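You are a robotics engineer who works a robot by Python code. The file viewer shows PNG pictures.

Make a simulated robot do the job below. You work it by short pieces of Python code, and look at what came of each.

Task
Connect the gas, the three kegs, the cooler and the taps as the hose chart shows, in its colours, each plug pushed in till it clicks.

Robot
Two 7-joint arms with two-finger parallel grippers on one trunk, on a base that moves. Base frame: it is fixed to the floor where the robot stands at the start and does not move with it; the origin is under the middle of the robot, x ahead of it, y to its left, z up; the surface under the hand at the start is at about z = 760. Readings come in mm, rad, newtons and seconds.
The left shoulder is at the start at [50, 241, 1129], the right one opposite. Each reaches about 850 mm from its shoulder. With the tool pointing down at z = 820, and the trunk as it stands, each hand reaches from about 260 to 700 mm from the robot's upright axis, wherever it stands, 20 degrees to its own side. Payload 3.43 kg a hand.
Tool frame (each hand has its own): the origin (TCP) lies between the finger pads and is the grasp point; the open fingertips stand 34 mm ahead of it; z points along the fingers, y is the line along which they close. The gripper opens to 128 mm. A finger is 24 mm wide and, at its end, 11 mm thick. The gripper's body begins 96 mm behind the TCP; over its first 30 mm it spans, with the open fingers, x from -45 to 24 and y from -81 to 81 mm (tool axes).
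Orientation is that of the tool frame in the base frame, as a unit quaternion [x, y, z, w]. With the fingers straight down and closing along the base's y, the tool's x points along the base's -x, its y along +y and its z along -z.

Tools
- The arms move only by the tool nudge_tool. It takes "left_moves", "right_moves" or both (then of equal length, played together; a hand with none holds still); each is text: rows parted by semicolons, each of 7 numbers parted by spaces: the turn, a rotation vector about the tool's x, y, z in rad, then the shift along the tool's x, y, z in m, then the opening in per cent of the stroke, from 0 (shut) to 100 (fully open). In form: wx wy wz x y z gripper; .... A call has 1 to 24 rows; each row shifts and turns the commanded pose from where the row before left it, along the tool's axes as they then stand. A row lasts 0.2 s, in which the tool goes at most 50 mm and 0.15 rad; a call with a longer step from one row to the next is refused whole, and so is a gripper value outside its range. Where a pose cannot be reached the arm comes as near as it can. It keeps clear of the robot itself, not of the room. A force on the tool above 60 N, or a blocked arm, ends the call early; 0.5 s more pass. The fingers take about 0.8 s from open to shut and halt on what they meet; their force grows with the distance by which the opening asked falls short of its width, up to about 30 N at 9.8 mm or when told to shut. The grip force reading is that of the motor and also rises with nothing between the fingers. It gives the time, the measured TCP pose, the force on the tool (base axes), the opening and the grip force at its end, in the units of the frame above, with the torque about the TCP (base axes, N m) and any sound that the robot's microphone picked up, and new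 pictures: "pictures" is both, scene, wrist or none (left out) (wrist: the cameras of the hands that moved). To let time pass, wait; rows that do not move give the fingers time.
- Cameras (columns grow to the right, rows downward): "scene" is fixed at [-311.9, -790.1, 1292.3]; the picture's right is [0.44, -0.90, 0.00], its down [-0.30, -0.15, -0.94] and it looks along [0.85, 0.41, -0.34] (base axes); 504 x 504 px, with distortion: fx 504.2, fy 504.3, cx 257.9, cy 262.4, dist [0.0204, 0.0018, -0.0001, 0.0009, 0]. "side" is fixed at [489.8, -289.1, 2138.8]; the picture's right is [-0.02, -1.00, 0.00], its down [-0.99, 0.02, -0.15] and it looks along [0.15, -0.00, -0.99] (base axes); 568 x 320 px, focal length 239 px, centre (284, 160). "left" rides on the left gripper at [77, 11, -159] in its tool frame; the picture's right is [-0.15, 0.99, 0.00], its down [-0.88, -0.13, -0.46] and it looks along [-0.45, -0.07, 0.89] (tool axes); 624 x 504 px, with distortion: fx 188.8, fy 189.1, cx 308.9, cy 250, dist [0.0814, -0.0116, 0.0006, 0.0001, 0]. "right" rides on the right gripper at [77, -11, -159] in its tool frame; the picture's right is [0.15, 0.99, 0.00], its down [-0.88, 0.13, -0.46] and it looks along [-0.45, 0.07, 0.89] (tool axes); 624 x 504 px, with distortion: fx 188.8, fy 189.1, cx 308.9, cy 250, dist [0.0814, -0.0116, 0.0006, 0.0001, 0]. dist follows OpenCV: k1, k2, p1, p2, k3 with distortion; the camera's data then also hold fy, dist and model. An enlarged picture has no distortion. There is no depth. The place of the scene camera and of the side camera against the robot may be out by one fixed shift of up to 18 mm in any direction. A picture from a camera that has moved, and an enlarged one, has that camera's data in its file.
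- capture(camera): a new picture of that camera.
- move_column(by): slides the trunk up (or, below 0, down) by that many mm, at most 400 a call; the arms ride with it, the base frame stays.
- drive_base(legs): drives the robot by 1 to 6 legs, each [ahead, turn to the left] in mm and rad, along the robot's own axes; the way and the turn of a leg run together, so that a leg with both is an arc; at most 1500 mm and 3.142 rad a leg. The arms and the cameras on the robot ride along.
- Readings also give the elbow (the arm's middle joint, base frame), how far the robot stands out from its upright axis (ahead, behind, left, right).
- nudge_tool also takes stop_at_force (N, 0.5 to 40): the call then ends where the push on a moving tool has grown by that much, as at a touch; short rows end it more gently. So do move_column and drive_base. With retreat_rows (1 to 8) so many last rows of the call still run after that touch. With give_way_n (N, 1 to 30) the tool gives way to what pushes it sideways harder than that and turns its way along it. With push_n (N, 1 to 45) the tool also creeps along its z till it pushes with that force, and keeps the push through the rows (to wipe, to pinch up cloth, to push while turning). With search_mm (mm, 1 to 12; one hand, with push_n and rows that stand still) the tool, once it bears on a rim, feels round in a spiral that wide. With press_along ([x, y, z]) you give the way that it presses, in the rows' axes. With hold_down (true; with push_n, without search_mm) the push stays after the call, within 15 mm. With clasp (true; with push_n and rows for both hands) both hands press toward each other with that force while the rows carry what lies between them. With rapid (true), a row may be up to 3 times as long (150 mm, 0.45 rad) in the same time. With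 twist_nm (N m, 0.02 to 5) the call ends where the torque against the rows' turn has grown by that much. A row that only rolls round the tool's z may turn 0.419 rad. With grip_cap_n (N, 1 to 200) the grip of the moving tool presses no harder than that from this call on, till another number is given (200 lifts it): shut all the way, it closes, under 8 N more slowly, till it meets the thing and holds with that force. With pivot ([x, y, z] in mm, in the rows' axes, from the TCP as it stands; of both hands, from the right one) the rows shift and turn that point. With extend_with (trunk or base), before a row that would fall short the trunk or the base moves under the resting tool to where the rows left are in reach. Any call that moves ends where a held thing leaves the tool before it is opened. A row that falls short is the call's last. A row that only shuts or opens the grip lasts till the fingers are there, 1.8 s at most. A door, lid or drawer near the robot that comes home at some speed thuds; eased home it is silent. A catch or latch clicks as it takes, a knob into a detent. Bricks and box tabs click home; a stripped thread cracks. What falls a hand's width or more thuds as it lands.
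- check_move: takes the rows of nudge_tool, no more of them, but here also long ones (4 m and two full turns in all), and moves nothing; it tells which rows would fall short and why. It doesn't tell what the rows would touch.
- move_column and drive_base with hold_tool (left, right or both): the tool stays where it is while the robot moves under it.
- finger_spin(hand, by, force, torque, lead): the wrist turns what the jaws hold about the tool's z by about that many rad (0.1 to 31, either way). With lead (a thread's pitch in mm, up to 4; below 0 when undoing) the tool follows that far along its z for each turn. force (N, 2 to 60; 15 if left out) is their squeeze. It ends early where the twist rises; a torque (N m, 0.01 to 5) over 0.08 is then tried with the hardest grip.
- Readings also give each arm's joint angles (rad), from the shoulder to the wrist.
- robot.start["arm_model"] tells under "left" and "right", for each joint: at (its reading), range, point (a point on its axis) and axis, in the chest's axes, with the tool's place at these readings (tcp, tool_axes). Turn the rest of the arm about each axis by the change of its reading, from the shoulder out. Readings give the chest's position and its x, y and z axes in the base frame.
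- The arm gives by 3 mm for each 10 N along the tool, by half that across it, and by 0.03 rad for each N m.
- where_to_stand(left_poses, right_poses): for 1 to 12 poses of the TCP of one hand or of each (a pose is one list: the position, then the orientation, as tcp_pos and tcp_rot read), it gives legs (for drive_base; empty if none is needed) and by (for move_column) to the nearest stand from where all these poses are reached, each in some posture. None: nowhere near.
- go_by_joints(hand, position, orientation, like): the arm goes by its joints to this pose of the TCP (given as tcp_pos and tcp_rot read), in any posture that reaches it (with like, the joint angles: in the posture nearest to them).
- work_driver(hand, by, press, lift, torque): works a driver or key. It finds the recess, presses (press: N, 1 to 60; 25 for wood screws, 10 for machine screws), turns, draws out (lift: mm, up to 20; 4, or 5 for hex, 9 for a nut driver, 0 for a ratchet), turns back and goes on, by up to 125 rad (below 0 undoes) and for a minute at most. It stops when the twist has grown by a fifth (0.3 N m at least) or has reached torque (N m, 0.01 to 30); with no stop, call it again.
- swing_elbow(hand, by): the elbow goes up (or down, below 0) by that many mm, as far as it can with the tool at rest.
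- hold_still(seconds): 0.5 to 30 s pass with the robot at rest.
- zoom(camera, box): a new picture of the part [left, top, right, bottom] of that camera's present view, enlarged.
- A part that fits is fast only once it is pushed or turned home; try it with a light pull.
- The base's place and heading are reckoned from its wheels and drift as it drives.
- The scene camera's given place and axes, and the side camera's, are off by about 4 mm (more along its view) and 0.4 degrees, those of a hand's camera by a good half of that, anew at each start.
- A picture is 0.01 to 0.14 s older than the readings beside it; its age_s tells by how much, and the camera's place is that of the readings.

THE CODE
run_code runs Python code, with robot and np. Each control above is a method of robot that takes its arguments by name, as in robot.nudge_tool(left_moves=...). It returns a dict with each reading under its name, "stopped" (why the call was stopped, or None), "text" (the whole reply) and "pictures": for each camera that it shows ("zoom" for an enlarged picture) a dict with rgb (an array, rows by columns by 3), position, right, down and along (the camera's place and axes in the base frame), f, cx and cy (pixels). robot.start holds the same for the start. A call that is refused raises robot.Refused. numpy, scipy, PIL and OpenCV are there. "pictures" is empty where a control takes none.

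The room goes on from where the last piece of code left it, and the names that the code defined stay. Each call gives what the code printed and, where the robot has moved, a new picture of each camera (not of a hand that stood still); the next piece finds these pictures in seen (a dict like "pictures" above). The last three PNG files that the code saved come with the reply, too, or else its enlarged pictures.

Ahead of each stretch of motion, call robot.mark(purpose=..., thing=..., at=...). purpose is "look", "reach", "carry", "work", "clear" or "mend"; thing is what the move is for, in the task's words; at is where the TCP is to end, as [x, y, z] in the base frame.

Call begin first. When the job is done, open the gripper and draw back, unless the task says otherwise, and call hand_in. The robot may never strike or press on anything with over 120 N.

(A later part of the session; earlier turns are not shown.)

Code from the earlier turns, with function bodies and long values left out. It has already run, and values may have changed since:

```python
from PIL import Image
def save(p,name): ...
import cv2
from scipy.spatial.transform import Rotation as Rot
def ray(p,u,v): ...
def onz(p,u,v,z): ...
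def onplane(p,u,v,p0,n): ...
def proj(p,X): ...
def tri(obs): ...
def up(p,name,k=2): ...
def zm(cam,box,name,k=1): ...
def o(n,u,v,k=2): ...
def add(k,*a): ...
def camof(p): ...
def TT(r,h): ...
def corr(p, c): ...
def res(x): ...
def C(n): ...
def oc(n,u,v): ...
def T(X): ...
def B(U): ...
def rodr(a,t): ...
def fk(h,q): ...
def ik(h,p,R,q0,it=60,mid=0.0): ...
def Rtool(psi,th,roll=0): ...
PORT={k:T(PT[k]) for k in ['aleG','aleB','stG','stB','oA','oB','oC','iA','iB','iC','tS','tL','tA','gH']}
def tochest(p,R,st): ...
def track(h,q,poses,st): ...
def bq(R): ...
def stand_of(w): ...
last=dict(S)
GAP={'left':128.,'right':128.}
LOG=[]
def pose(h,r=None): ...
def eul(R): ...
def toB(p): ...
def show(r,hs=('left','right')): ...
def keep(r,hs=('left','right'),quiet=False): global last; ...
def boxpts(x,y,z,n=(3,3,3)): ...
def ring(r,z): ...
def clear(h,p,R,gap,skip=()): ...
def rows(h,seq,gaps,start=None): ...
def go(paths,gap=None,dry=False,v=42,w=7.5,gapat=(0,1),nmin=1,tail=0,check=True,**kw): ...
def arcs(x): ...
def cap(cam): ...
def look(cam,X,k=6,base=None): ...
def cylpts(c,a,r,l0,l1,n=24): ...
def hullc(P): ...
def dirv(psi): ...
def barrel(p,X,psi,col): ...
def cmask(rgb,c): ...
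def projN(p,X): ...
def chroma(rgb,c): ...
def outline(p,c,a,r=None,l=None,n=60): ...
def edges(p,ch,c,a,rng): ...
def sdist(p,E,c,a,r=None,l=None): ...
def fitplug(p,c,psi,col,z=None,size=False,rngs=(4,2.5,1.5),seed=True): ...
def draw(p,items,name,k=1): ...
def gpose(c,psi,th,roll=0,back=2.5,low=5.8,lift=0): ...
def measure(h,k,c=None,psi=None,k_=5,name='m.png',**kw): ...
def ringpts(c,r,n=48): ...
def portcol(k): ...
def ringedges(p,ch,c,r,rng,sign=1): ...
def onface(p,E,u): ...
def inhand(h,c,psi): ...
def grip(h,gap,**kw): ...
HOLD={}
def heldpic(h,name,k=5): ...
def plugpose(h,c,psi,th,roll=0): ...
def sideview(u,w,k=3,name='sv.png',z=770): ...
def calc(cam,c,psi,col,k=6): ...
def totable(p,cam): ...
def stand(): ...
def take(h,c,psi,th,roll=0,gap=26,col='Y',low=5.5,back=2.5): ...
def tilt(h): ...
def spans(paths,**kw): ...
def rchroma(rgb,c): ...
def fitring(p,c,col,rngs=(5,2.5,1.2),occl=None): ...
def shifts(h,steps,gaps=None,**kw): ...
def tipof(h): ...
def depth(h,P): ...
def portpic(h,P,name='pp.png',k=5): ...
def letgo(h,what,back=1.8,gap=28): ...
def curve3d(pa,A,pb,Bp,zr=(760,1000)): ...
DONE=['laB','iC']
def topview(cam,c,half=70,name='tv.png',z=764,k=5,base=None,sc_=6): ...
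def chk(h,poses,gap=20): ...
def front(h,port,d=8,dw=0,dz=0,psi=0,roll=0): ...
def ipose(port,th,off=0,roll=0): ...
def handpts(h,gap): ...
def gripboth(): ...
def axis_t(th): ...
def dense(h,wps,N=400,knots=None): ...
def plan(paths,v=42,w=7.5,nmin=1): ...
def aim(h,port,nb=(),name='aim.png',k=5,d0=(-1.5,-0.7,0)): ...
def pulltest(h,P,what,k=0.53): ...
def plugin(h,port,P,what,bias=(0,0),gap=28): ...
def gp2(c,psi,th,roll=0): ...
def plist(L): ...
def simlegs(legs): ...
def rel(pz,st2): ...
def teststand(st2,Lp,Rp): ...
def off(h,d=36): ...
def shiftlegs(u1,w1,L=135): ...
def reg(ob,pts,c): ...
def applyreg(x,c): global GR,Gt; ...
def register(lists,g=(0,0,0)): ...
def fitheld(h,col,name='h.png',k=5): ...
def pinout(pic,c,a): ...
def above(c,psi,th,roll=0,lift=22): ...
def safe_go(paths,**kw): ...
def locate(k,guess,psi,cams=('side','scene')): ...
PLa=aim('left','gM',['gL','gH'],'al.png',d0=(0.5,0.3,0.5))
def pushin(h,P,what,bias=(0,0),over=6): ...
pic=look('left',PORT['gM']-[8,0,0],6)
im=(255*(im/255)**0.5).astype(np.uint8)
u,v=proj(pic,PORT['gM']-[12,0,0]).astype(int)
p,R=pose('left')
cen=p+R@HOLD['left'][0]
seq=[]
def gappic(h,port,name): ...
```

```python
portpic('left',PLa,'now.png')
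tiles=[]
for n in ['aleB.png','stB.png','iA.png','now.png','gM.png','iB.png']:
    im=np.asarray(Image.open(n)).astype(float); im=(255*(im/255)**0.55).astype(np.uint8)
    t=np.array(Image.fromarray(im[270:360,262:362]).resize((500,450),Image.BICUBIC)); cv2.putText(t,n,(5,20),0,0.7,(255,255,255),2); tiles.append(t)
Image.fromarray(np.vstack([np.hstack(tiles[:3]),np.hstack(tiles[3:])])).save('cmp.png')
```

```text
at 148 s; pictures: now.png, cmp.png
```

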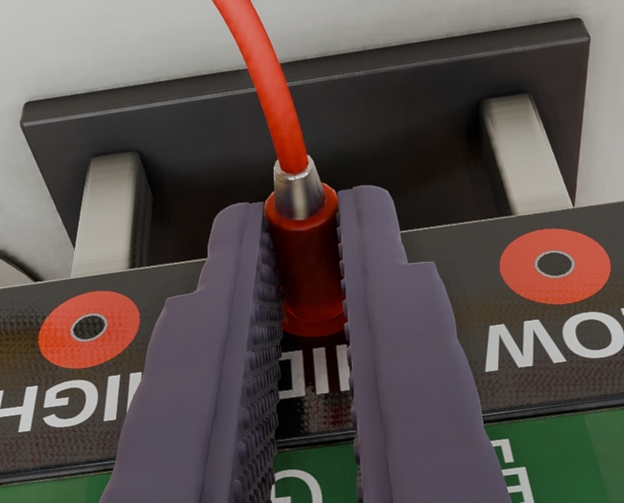

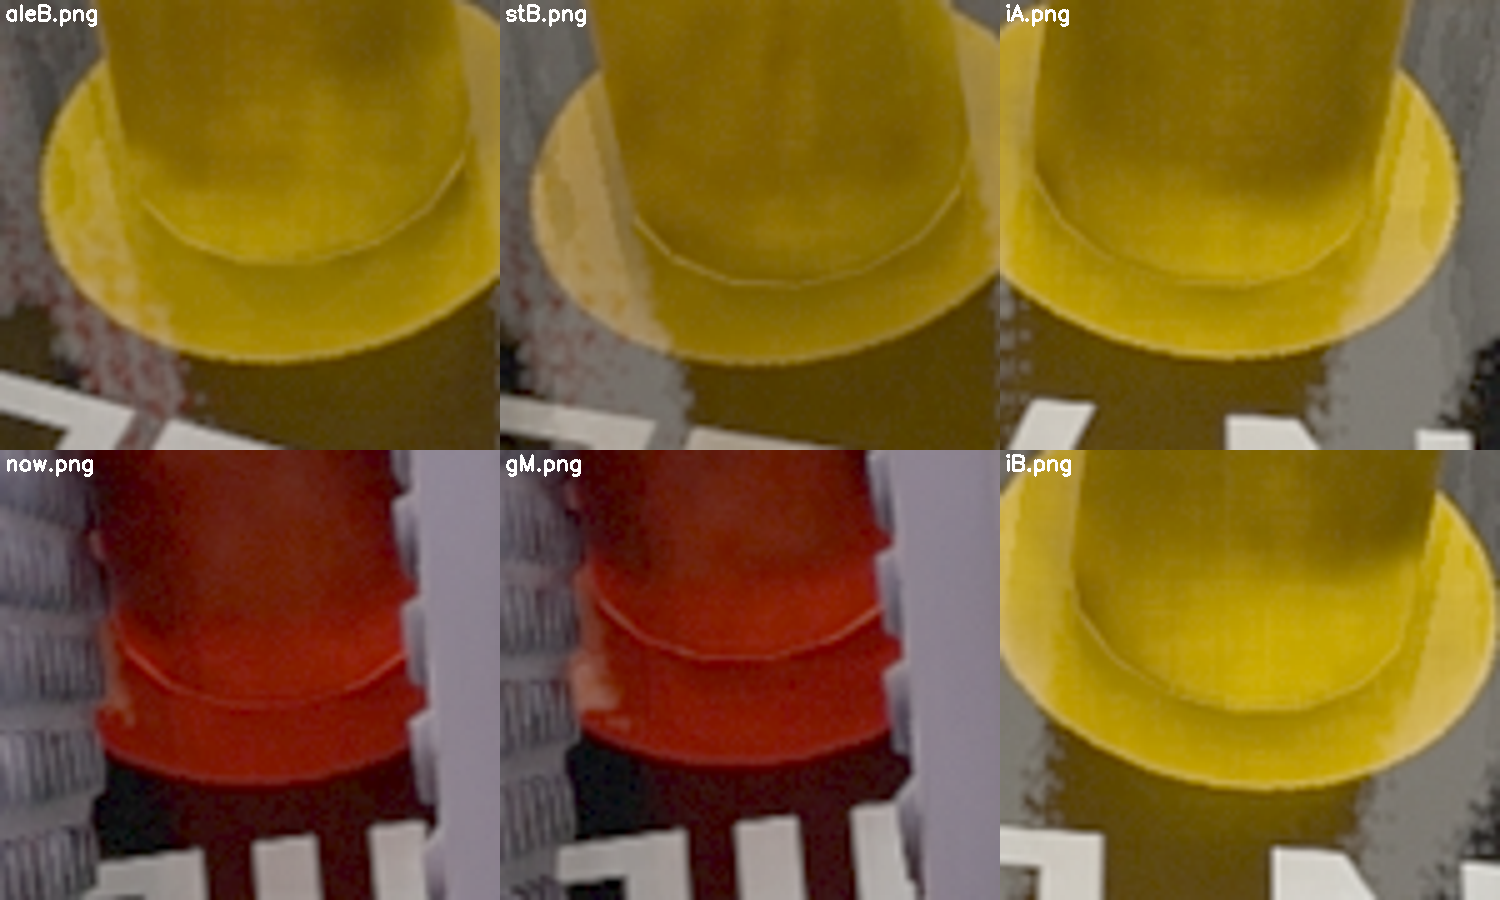

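```python
robot.mark(purpose='work',thing='red plug in gas MID, light pull',at=toB(pose('left')[0]))
p,R=pose('left'); cen=p+R@HOLD['left'][0]; seq=[]
for s in (0.35,0.7,0.9,1.0):
    Rw=Rot.from_euler('y',1.5*s,degrees=True).as_matrix(); seq.append((cen+Rw@(p-cen)+[-17.5*s,0,-1.2*s],Rw@R))
r=keep(robot.nudge_tool(left_moves='; '.join(rows('left',seq+seq[-1:]*2,[0]*6))),['left']); depth('left',PLa)
gappic('left','gM','v1.png')
```

```text
left tcp [811.8 349.3 890.1] eul [ 0.1 22.9 -0.1] F [4.6 0.4 1. ] Tq [ 0.04 -0.14  0.  ] gap 14.2 30.1 q [ 1.82  0.62 -1.97  1.66 -1.76  1.1  -2.03]
 t 149.1 stopped None {'left_mean force': [3.81, -0.48, 0.75], 'right_mean force': [0.13, -0.01, -0.27], "left joints allow a turn about the tool's z of": [0.873, -5.061]} chest z 1124.8
   tip - port [28.6  0.6  1.9]
at 149 s; pictures: scene, side, v1.png
```

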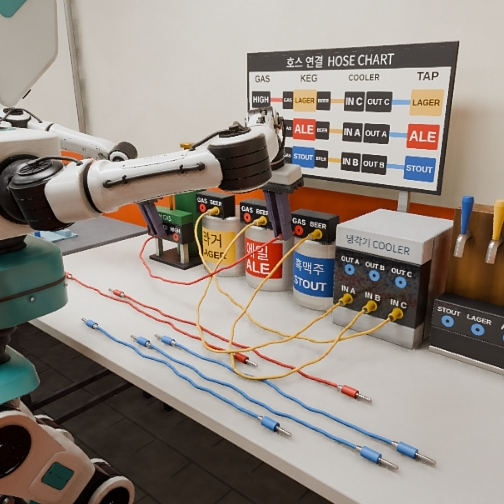

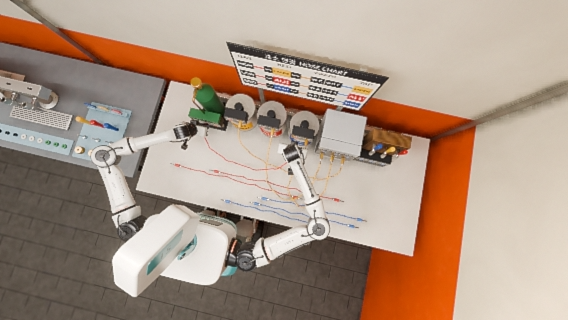

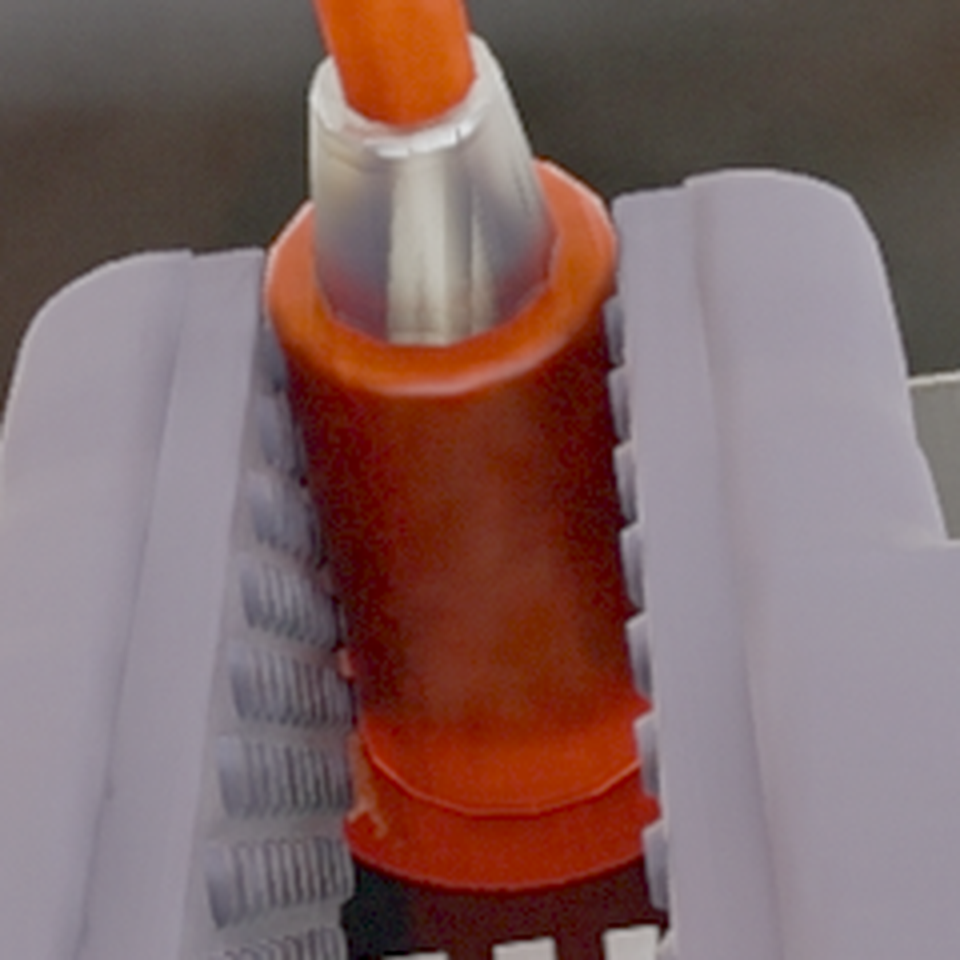

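```python
r=shifts('left',[[-1.3,0,0]]*3+[[0,0,0]]*2); depth('left',PLa); gappic('left','gM','v1.png')
```

```text
left tcp [810.7 348.3 889.6] eul [ 0.2 23.3 -0.2] F [11.8  0.2 -0.6] Tq [-0.02 -0.24  0.  ] gap 14.2 29.4 q [ 1.82  0.63 -1.97  1.68 -1.77  1.1  -2.01]
 t 150.2 stopped None {'left_mean force': [10.28, -3.16, -0.26], 'right_mean force': [0.12, -0.07, 0.03], "left joints allow a turn about the tool's z of": [0.873, -5.061]} chest z 1124.8
   tip - port [27.7 -0.3  1.8]
at 150 s; pictures: scene, side, v1.png
```

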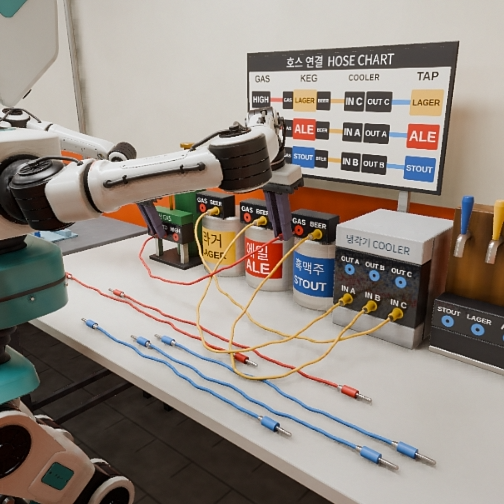

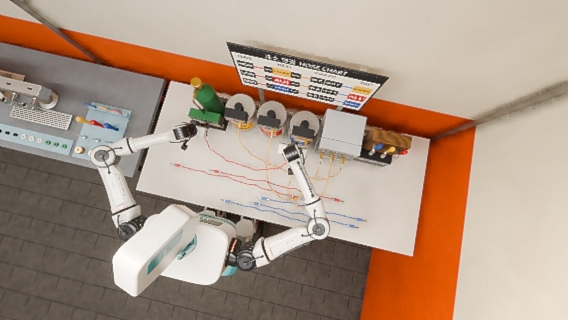

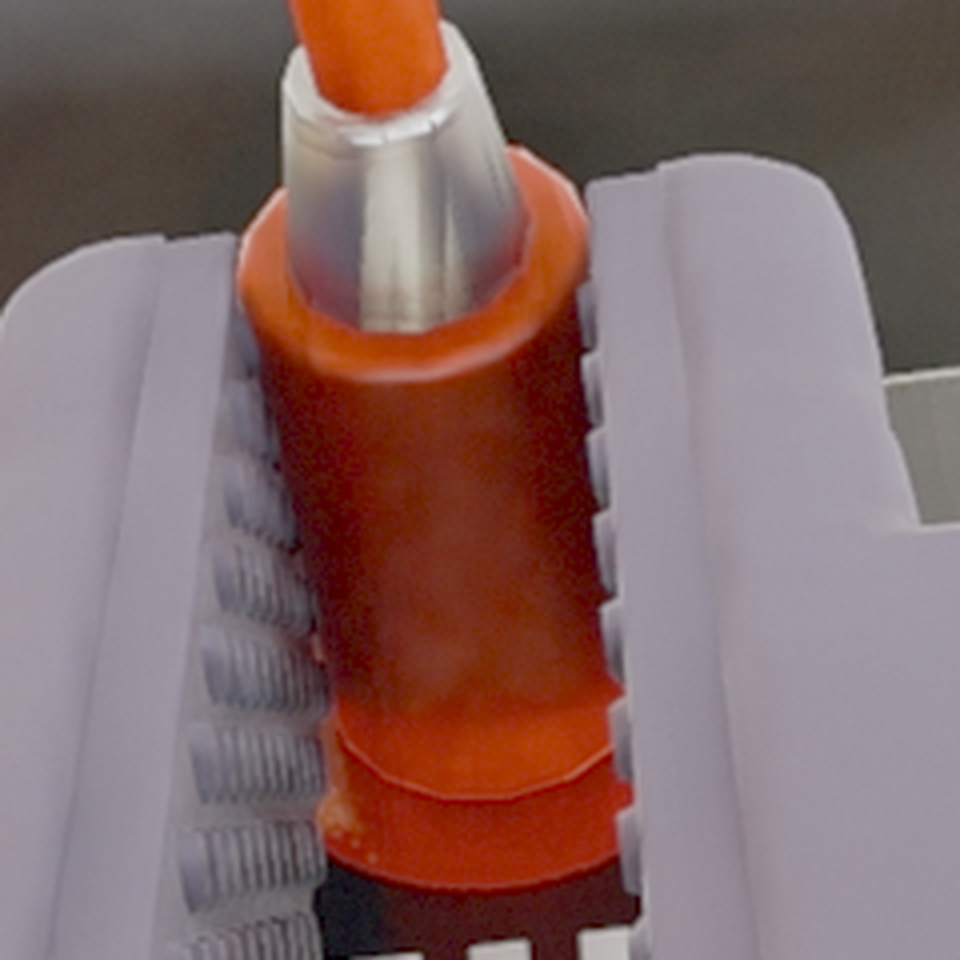

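```python
robot.mark(purpose='mend',thing='red plug in gas MID, seat it again',at=toB(pose('left')[0]))
r=shifts('left',[[-2,0,0]]*4+[[0,0,0]],stop_at_force=14); depth('left',PLa); portpic('left',PLa)
```

```text
left tcp [802.3 348.6 889.6] eul [ 0.1 23.3 -0.2] F [ 9.6 -0.4 -0.4] Tq [-0.02 -0.24  0.02] gap 14.2 29.5 q [ 1.83  0.64 -1.97  1.71 -1.78  1.11 -1.99]
 t 151.4 stopped None {"left joints allow a turn about the tool's z of": [1.047, -5.061]} chest z 1124.8
   tip - port [19.3 -0.2  1.8]
at 151 s; pictures: scene, left, side, pp.png
```

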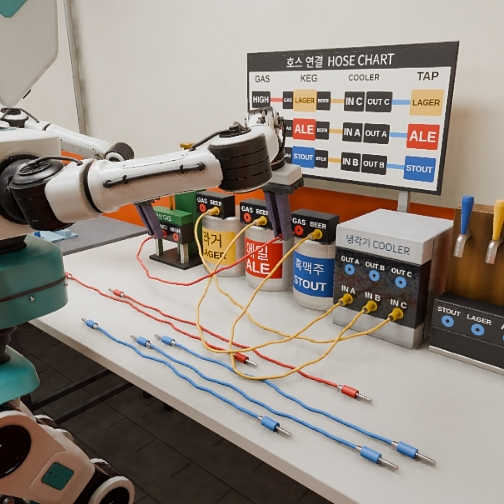

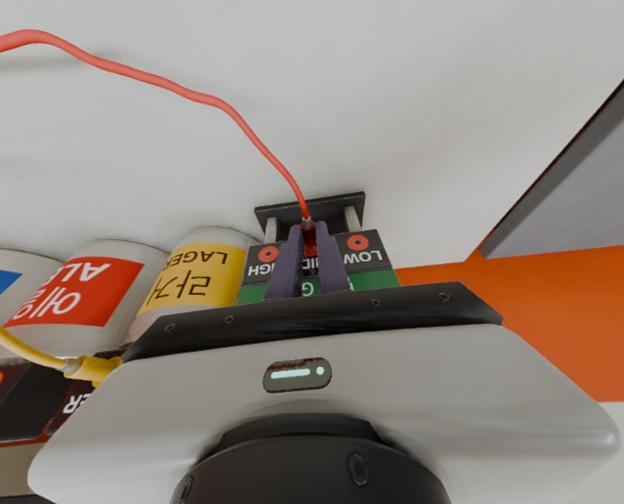

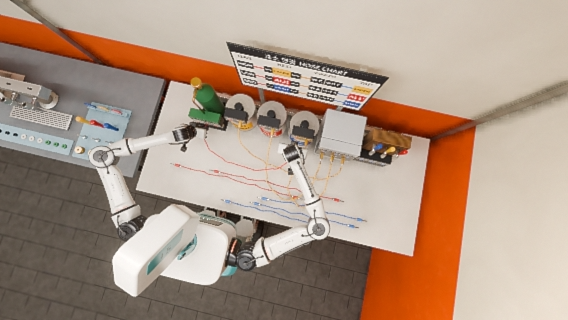

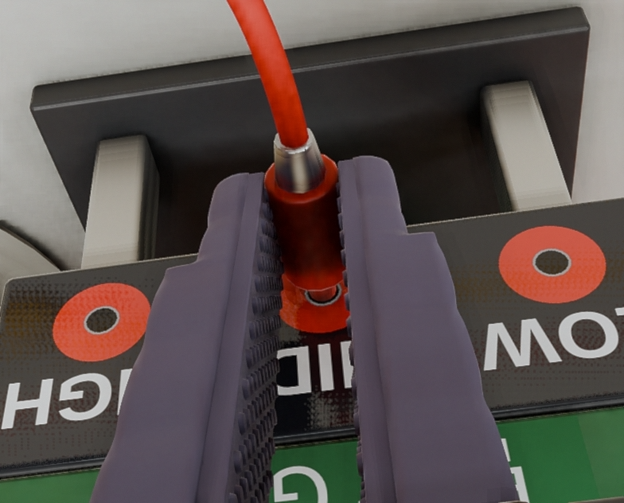

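```python
r=shifts('left',[[4,0,0.3],[4,0,0.4],[3.4,0,0.3],[3.2,0,0.2],[3.2,0,0.2],[3.2,0,0],[3.2,0,0]],stop_at_force=38); depth('left',PLa); gappic('left','gM','v1.png')
```

```text
left tcp [812.  349.1 891.3] eul [-0.1 21.1 -0.1] F [-17.2  -1.    2.2] Tq [-0.08  0.51 -0.11] gap 14.2 30.0 q [ 1.81  0.61 -1.96  1.61 -1.71  1.12 -2.08]
 t 153.3 stopped None {"left joints allow a turn about the tool's z of": [0.873, -5.061]} chest z 1123.8
   tip - port [27.8  0.2  1.4]
at 153 s; pictures: scene, left, side, v1.png
```

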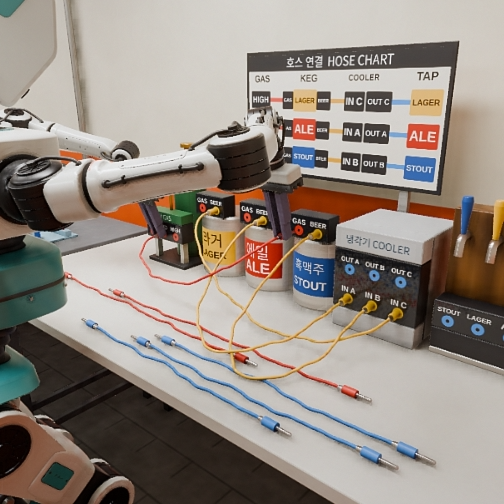

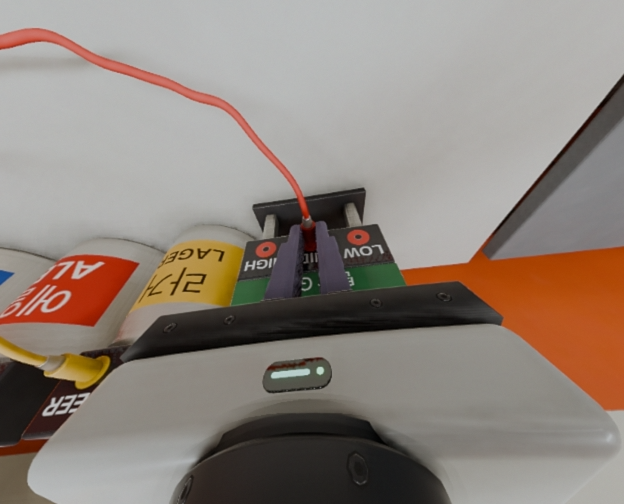

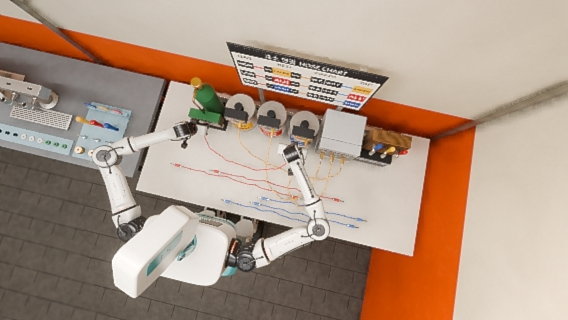

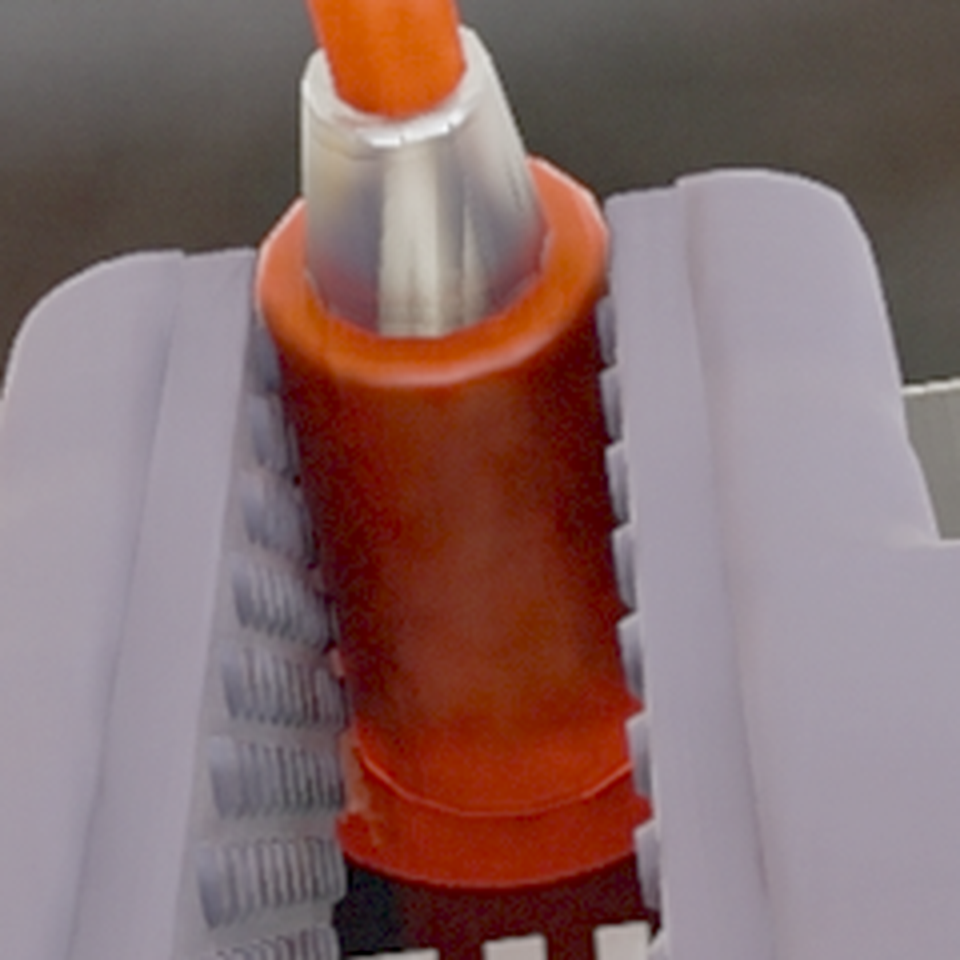

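```python
r=shifts('left',[[-4.5,0,-0.5],[-4,0,-0.4],[0,0,0]]); depth('left',PLa)
PRa=aim('right','stG',['stB'],'ar.png',d0=(-0.5,0,0))
```

```text
left tcp [812.3 349.3 889.4] eul [-0.1 22.2 -0.1] F [-2.1 -0.1  1.9] Tq [-0.    0.06 -0.05] gap 14.2 30.4 q [ 1.81  0.62 -1.96  1.65 -1.74  1.11 -2.04]
 t 154.0 stopped None {"left joints allow a turn about the tool's z of": [0.873, -5.061]} chest z 1125.0
   tip - port [28.6  0.4  0.5]
  stG by size [ 0.45  0.4  -0.18] 36 0.041
  stB by size [ 1.08  0.39 -0.39] 55 0.029
right stG offset [ 0.77  0.43 -0.41] [-0.001 -0.003  0.002] | tip-port [-11.24   2.21  -1.12] axis [ 1.    -0.004 -0.   ]
at 154 s; pictures: scene, side, ar.png
```

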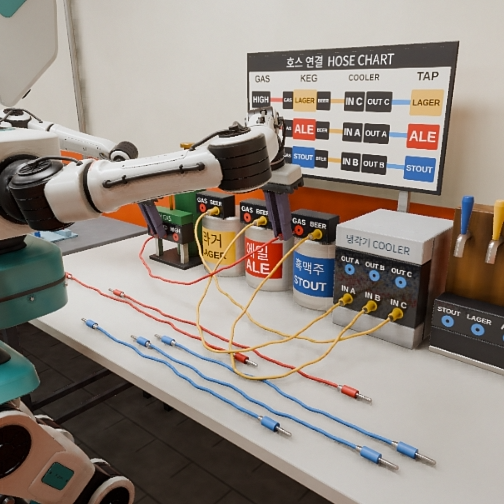

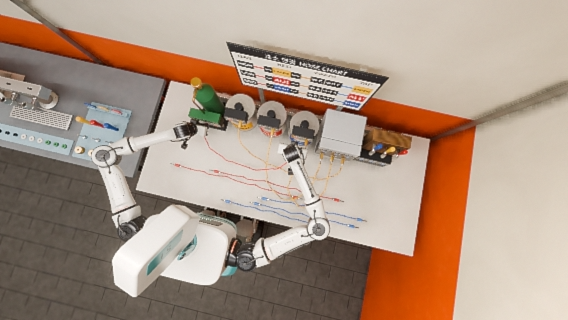

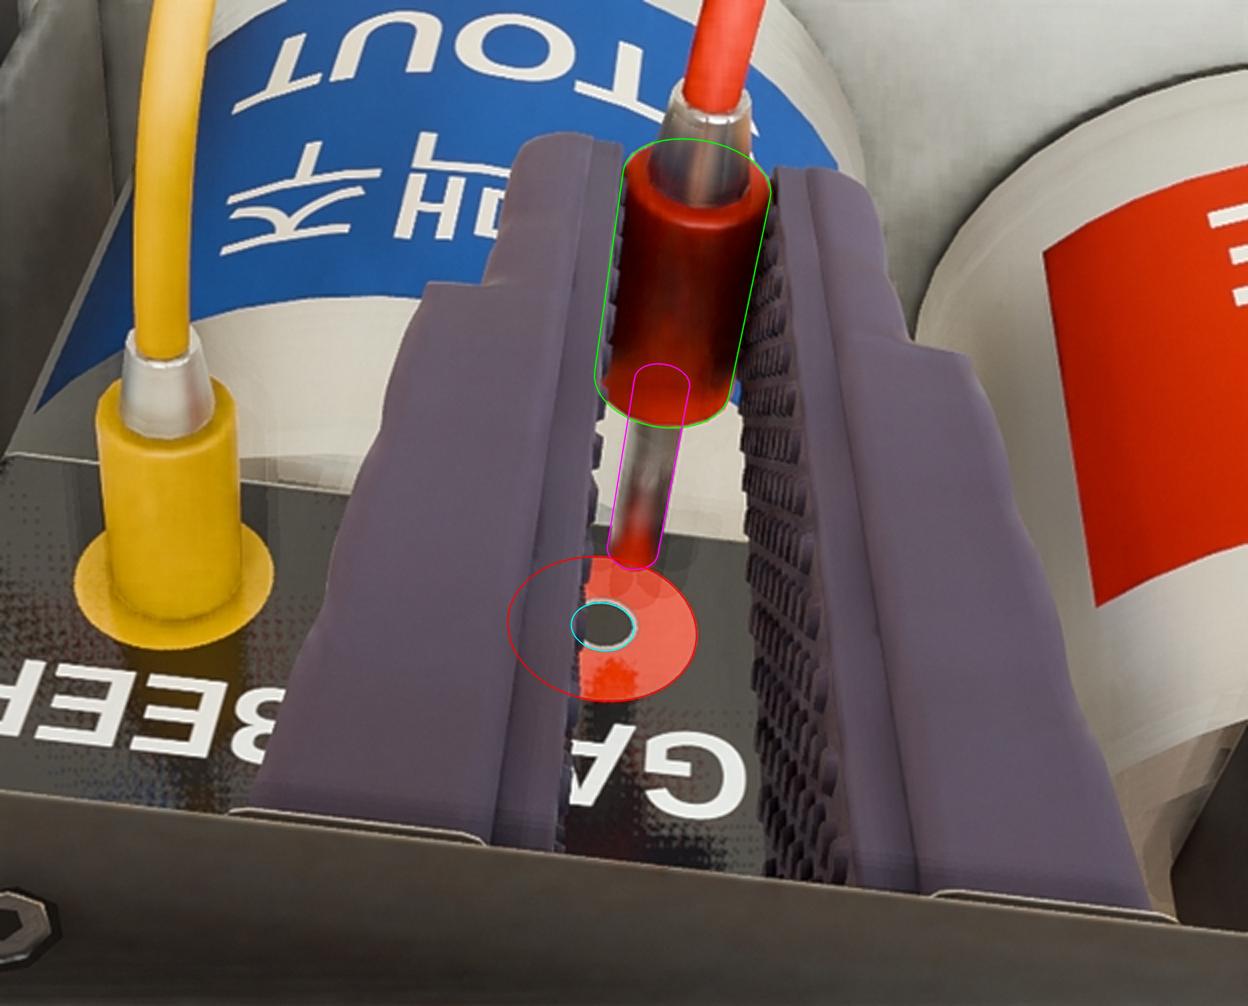

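```python
def closein(h,port,P,nb,what):
    d=tipof(h)-P; robot.mark(purpose='work',thing=what,at=toB(pose(h)[0]-d+[30,0,0]))
    a=-d[0]-3.2; shifts(h,[[0.5*a,-d[1],-d[2]],[0.5*a,0,0]])
    return aim(h,port,nb,'a_'+h+'.png',d0=tuple(P-PORT[port]))
PRa=closein('right','stG',PRa,['stB'],'red plug, Stout keg GAS')
r=pushin('right',PRa,'red plug, Stout keg GAS',over=7); gappic('right','stG','v1.png')
```

```text
right tcp [ 790.6 -149.8  988.8] eul [-0.2 15.9 -0.1] F [-0.9 -0.5 -1. ] Tq [-0.02 -0.01  0.01] gap 14.8 30.7 q [ 1.88  0.95 -1.72  1.58  1.58 -1.44  0.63]
 t 154.7 stopped None {"right joints allow a turn about the tool's z of": [2.269, -3.491]} chest z 1125.0
  stG by size [ 0.73 -0.34  1.15] 40 0.031
  stB by size [ 2.03 -0.37  0.26] 55 0.04
right stG offset [ 1.42 -0.25  0.54] [-0.001 -0.002  0.002] | tip-port [-3.21 -0.18 -0.98] axis [ 1.    -0.004 -0.002]
right tcp [ 803.  -149.8  989.4] eul [-0.2 15.7 -0.1] F [-1.4 -0.5 -1. ] Tq [-0.02  0.12 -0.08] gap 14.8 30.0 q [ 1.87  0.9  -1.71  1.51  1.59 -1.44  0.6 ]
 t 156.5 stopped None {"right joints allow a turn about the tool's z of": [2.269, -3.491]} chest z 1125.0
   tip - port [ 9.2 -0.2 -0.5]
right tcp [ 824.8 -148.1  990.4] eul [-0.2 14.7  0. ] F [-17.8   3.4   1.5] Tq [ 0.1   0.49 -0.11] gap 14.8 30.0 q [ 1.84  0.82 -1.7   1.36  1.61 -1.46  0.54]
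 t 158.7 stopped None {"right joints allow a turn about the tool's z of": [2.443, -3.491], 'heard': 'snap'} chest z 1124.5
   tip - port [30.4  1.6 -0.5]
at 159 s; pictures: scene, right, side, a_right.png, v1.png
```

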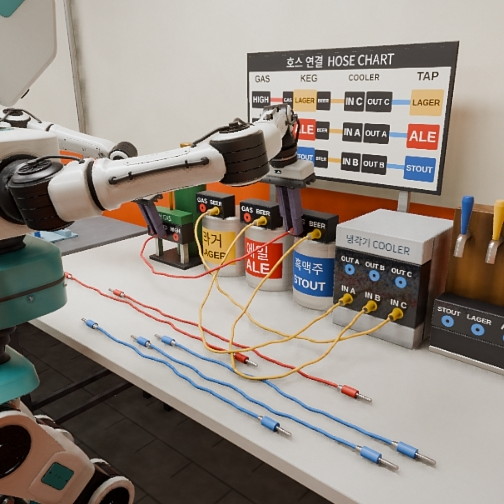

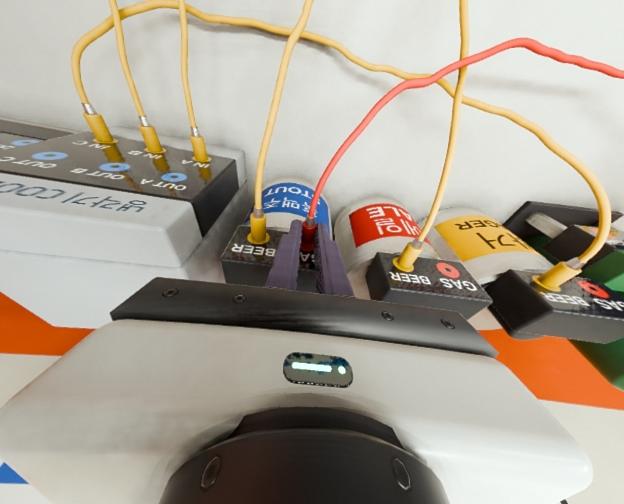

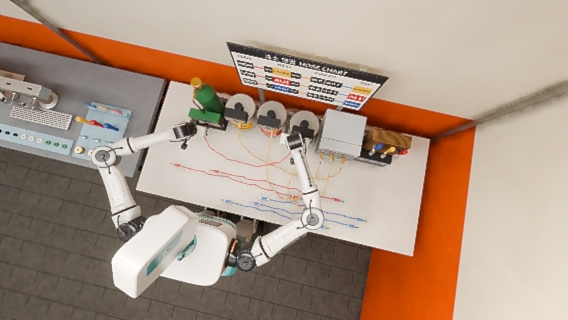

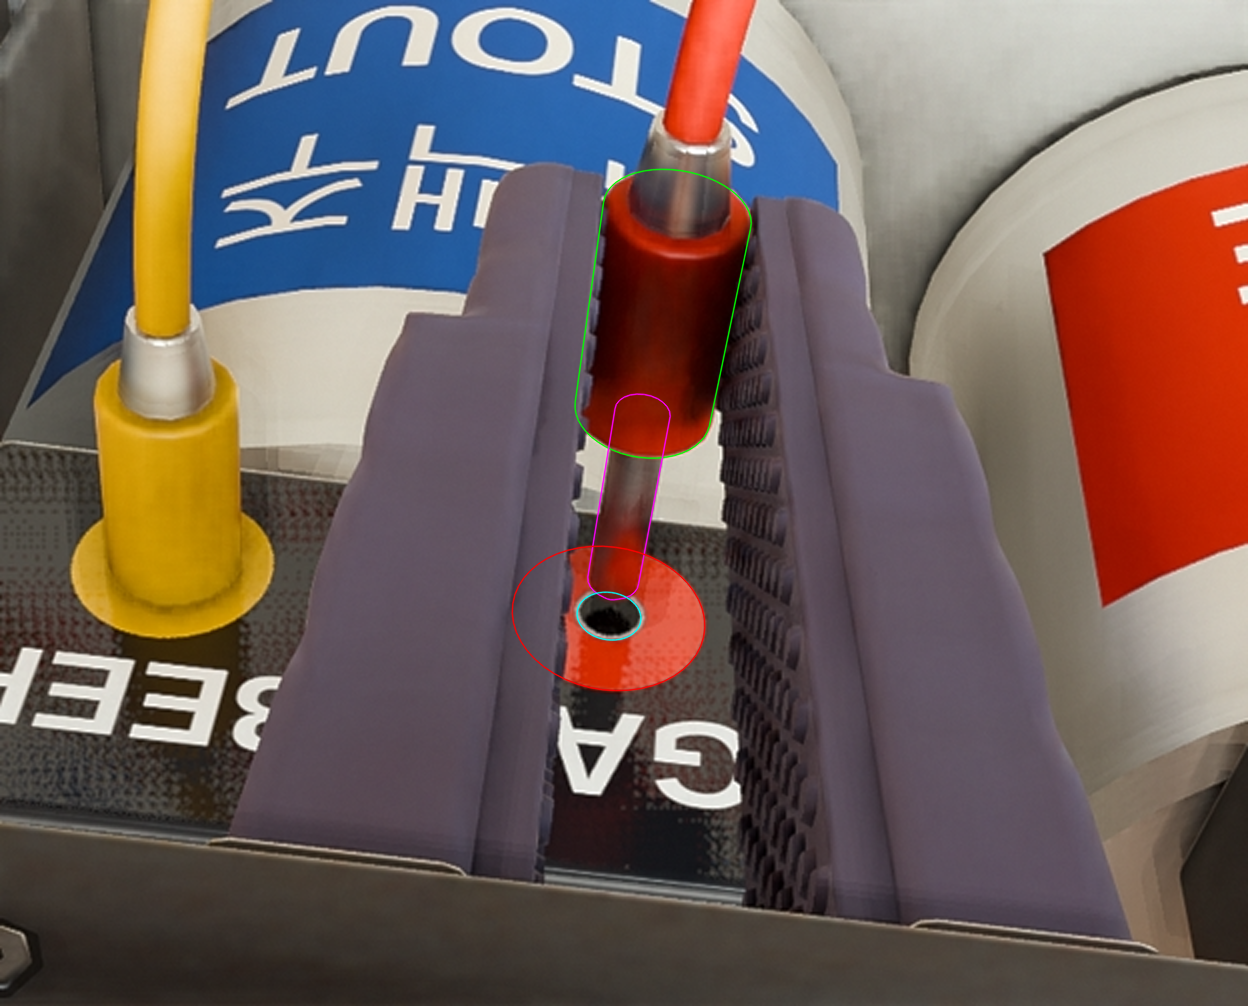

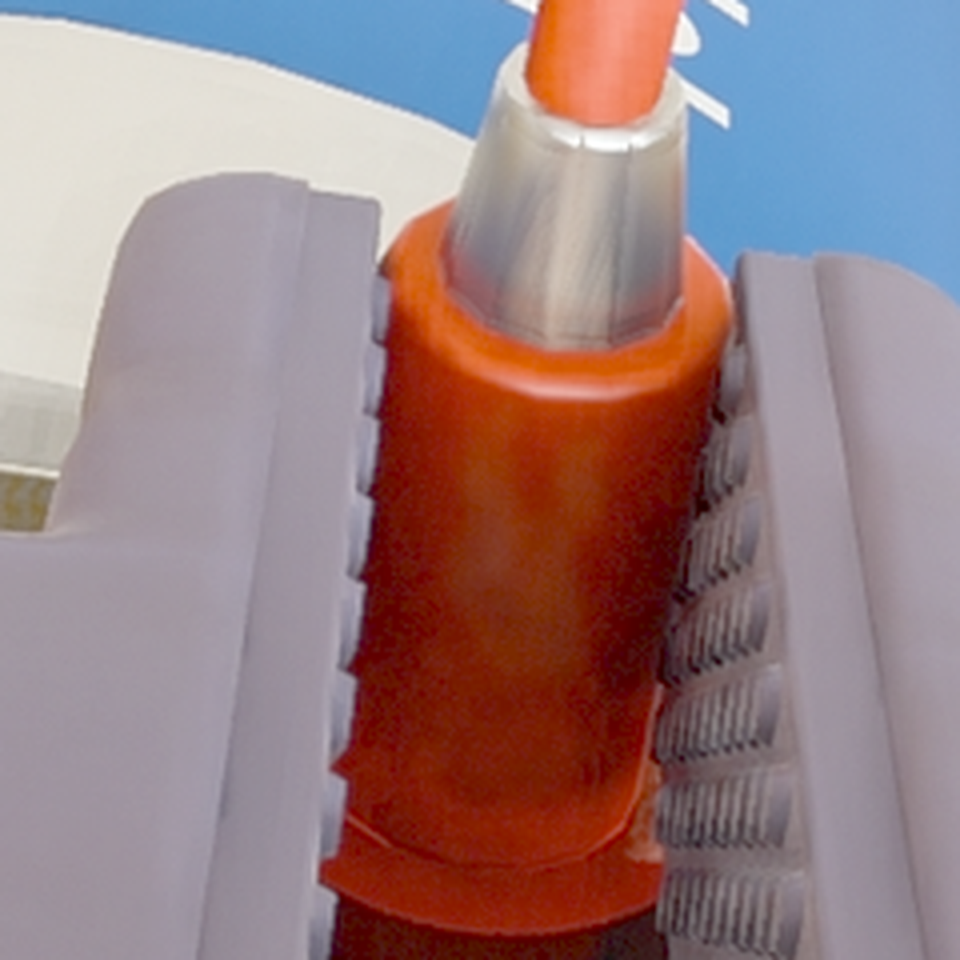

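```python
import inspect
print(HOLD, GAP, DONE)
print(PLa,PRa)
print(pose('left')[0],pose('right')[0])
```

```text
{'left': (array([-0.896,  0.   , 33.076]), array([-0.927,  0.   ,  0.375])), 'right': (array([-2.594,  0.   , 32.32 ]), array([-0.961,  0.   ,  0.276]))} {'left': 0, 'right': 0} ['laB', 'iC', 'stB', 'iB', 'aleB', 'iA']
[840.941 348.744 858.787] [ 849.119 -149.85   959.34 ]
[812.111 349.495 889.435] [ 824.815 -148.11   990.435]
at 159 s; pictures: none, as the robot has not moved
```

```python
what='red hose plug in Stout GAS'
ok,Fm=pulltest('right',PRa,what)
if ok:
    letgo('right',what,0.5*Fm); DONE.append('stG')
gappic('right','stG','g1.png'); gappic('left','gM','g2.png')
print(last['text'])
```

```text
right tcp [ 823.6 -147.6  989.3] eul [ 0.1 16.2 -0.1] F [ 6.5  2.  -2.3] Tq [0.02 0.05 0.01] gap 14.8 30.1 q [ 1.84  0.86 -1.7   1.42  1.58 -1.44  0.56]
 t 159.6 stopped None {'left_mean force': [-3.37, -0.93, 3.08], 'right_mean force': [6.56, 0.24, -2.08], "right joints allow a turn about the tool's z of": [2.443, -3.491]} chest z 1124.4
   tip - port [30.   2.3 -0.1]
pull 6.3 holds
right tcp [ 822.6 -149.9  989.8] eul [-0.  15.9 -0.2] F [-1.1 -0.3 -0.5] Tq [-0.07 -0.03  0.  ] gap 27.4 0.0 q [ 1.84  0.85 -1.7   1.4   1.59 -1.44  0.55]
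 t 160.7 stopped None {"right joints allow a turn about the tool's z of": [2.443, -3.491]} chest z 1125.8
time_s: 160.7
left_tcp_pos: [869.5, 144.5, 889.0]
left_tcp_rot: [0.114, 0.974, -0.024, 0.193]
left_ft_force: [-1.8, -1.3, 2.5]
left_ft_torque: [-0.03, 0.03, -0.05]
left_finger_gap: 14.2
left_grasp_force: 30.0
left_joint angles: [1.81, 0.62, -1.958, 1.649, -1.745, 1.11, -2.044]
left_elbow: [660.2, 427.7, 1181.9]
right_tcp_pos: [764.4, -343.7, 989.4]
right_tcp_rot: [0.115, 0.984, -0.018, 0.137]
right_ft_force: [-1.1, 0.0, -0.5]
right_ft_torque: [-0.07, -0.01, 0.0]
right_finger_gap: 27.4
right_grasp_force: 0.0
right_joint angles: [1.841, 0.85, -1.696, 1.405, 1.587, -1.442, 0.55]
right_elbow: [411.4, -402.3, 1179.6]
right joints allow a turn about the tool's z of: [2.443, -3.491]
trunk travel left (down, up): [-296.0, 105.0]
robot x, y, heading: [263.9, 107.8, -0.241]
stands out: [611.0, 280.0, 477.0, 525.0]
chest position: [265.2, 106.8, 1125.8]
chest axes: [[0.9724, -0.2335, 0.0004], [0.2335, 0.9724, 0.0002], [-0.0004, -0.0002, 1.0]]
at 161 s; pictures: scene, right, side, g1.png, g2.png
```

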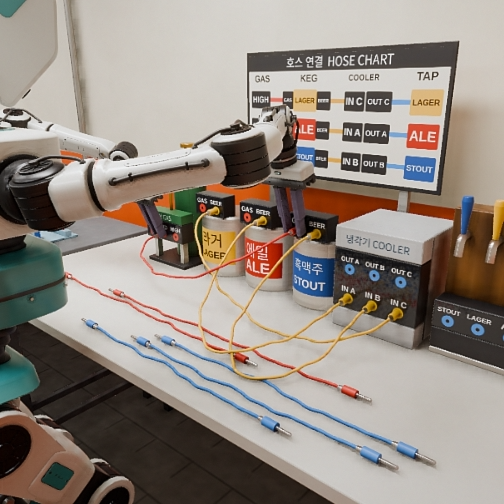

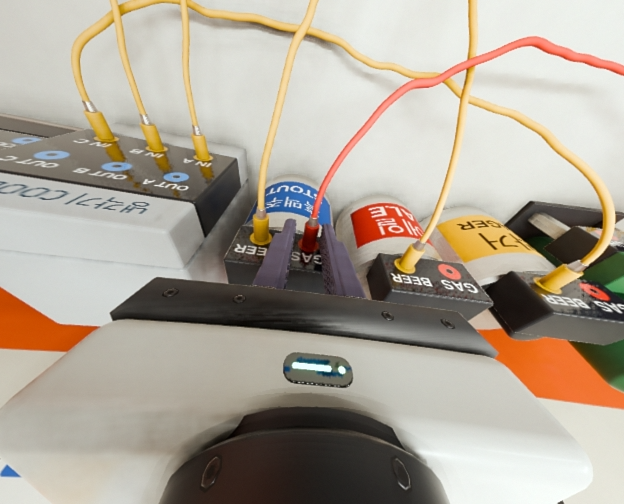

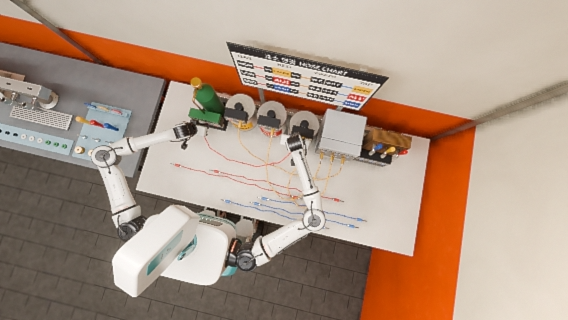

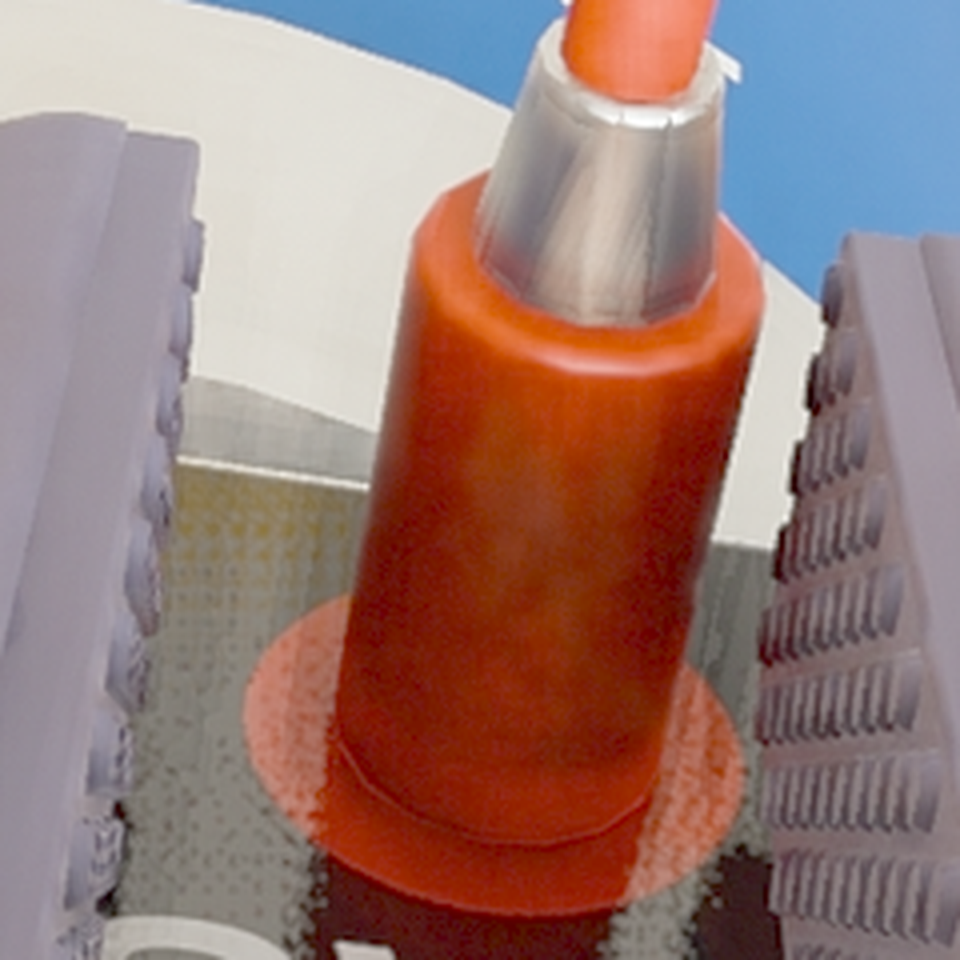

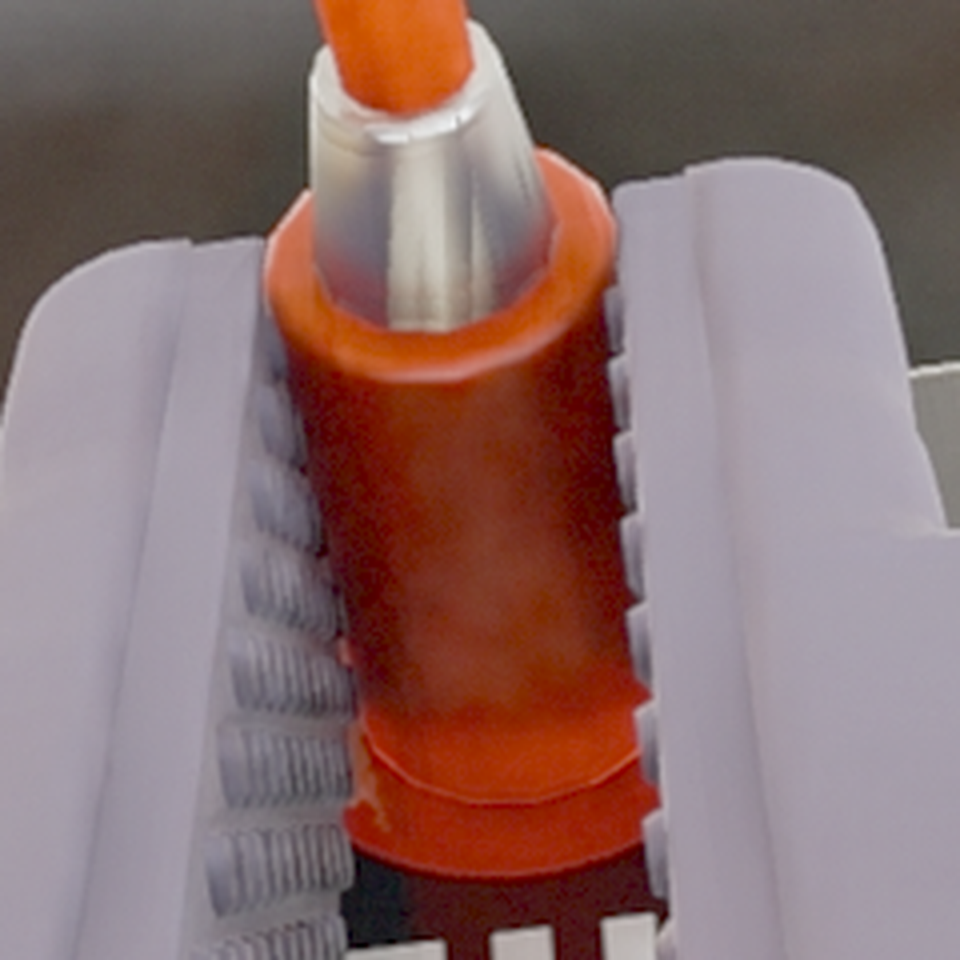

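```python
what='red hose plug in gas MID (no click yet)'
robot.mark(purpose='mend',thing=what,at=toB(pose('left')[0]+[-35,0,0]))
r=shifts('left',[[-4,0,0],[-6,0,0],[-7,0,0],[-7,0,0],[-7,0,0],[-4,0,0],[0,0,0]])
depth('left',PLa)
print(fitheld('left','R'))
PLa=aim('left','gM',['gL','gH'],'a_left.png',d0=tuple(PLa-PORT['gM']))
portpic('left',PLa,'pp.png')
```

```text
left tcp [777.7 349.7 889.6] eul [ 0.1 22.4 -0.1] F [ 0.7 -0.2 -0.6] Tq [-0.   -0.03  0.03] gap 14.2 29.8 q [ 1.86  0.67 -2.    1.8  -1.78  1.12 -1.94]
 t 162.4 stopped None {"left joints allow a turn about the tool's z of": [1.047, -5.061], 'heard': 'pop'} chest z 1123.4
   tip - port [-5.8  1.   0.9]
left in hand [-0.53  0.   32.93] shift [-0.39] 7 finger to face 3.0
{'position': array([ 645.309,  361.304, 1007.589]), 'right': array([0.138, 0.989, 0.054]), 'down': array([ 0.642, -0.13 ,  0.756]), 'along': array([ 0.755, -0.069, -0.652]), 'f': 957.3, 'cx': 306.5, 'cy': 291.4, 'age_s': 0.094, 'rgb': array([[[181, 181, 179],
        [181, 180, 178],
        [180, 179, 177],
        ...,
        [166, 162, 159],
        [168, 164, 160],
        [166, 163, 159]],

       [[180, 180, 178],
        [180, 180, 177],
        [179, 178, 177],
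        ...,
        [167, 163, 158],
        [166, 163, 158],
        [166, 163, 158]],

       [[180, 181, 179],
        [180, 179, 178],
        [180, 179, 177],
        ...,
        [167, 163, 158],
        [167, 164, 158],
        [166, 164, 157]],

       ...,

       [[ 67,  66,  54],
        [ 68,  66,  55],
        [ 67,  64,  53],
        ...,
        [ 61,  55,  48],
        [ 59,  52,  45],
        [ 59,  52,  46]],

       [[ 66,  63,  52],
        [ 68,  66,  55],
        [ 68,  65,  55],
        ...,
        [ 60,  54,  46],
        [ 59,  53,  46],
        [ 59,  52,  46]],

       [[ 68,  65,  54],
        [ 68,  66,  55],
        [ 70,  66,  56],
        ...,
        [ 60,  54,  46],
        [ 59,  53,  46],
        [ 59,  53,  46]]], shape=(503, 624, 3), dtype=uint8), 'cam': 'left'}
  gM by size [-0.   -0.34  0.27] 39 0.025
  gL by size [-0.57 -0.55  0.93] 72 0.042
  gH by size [ 0.43 -0.56 -0.35] 38 0.003
left gM offset [ 0.11 -0.37  0.17] [ 0.013  0.003 -0.002] | tip-port [-6.12  0.91  0.93] axis [1.    0.002 0.007]
at 165 s; pictures: scene, left, side, h.png, a_left.png, pp.png
```

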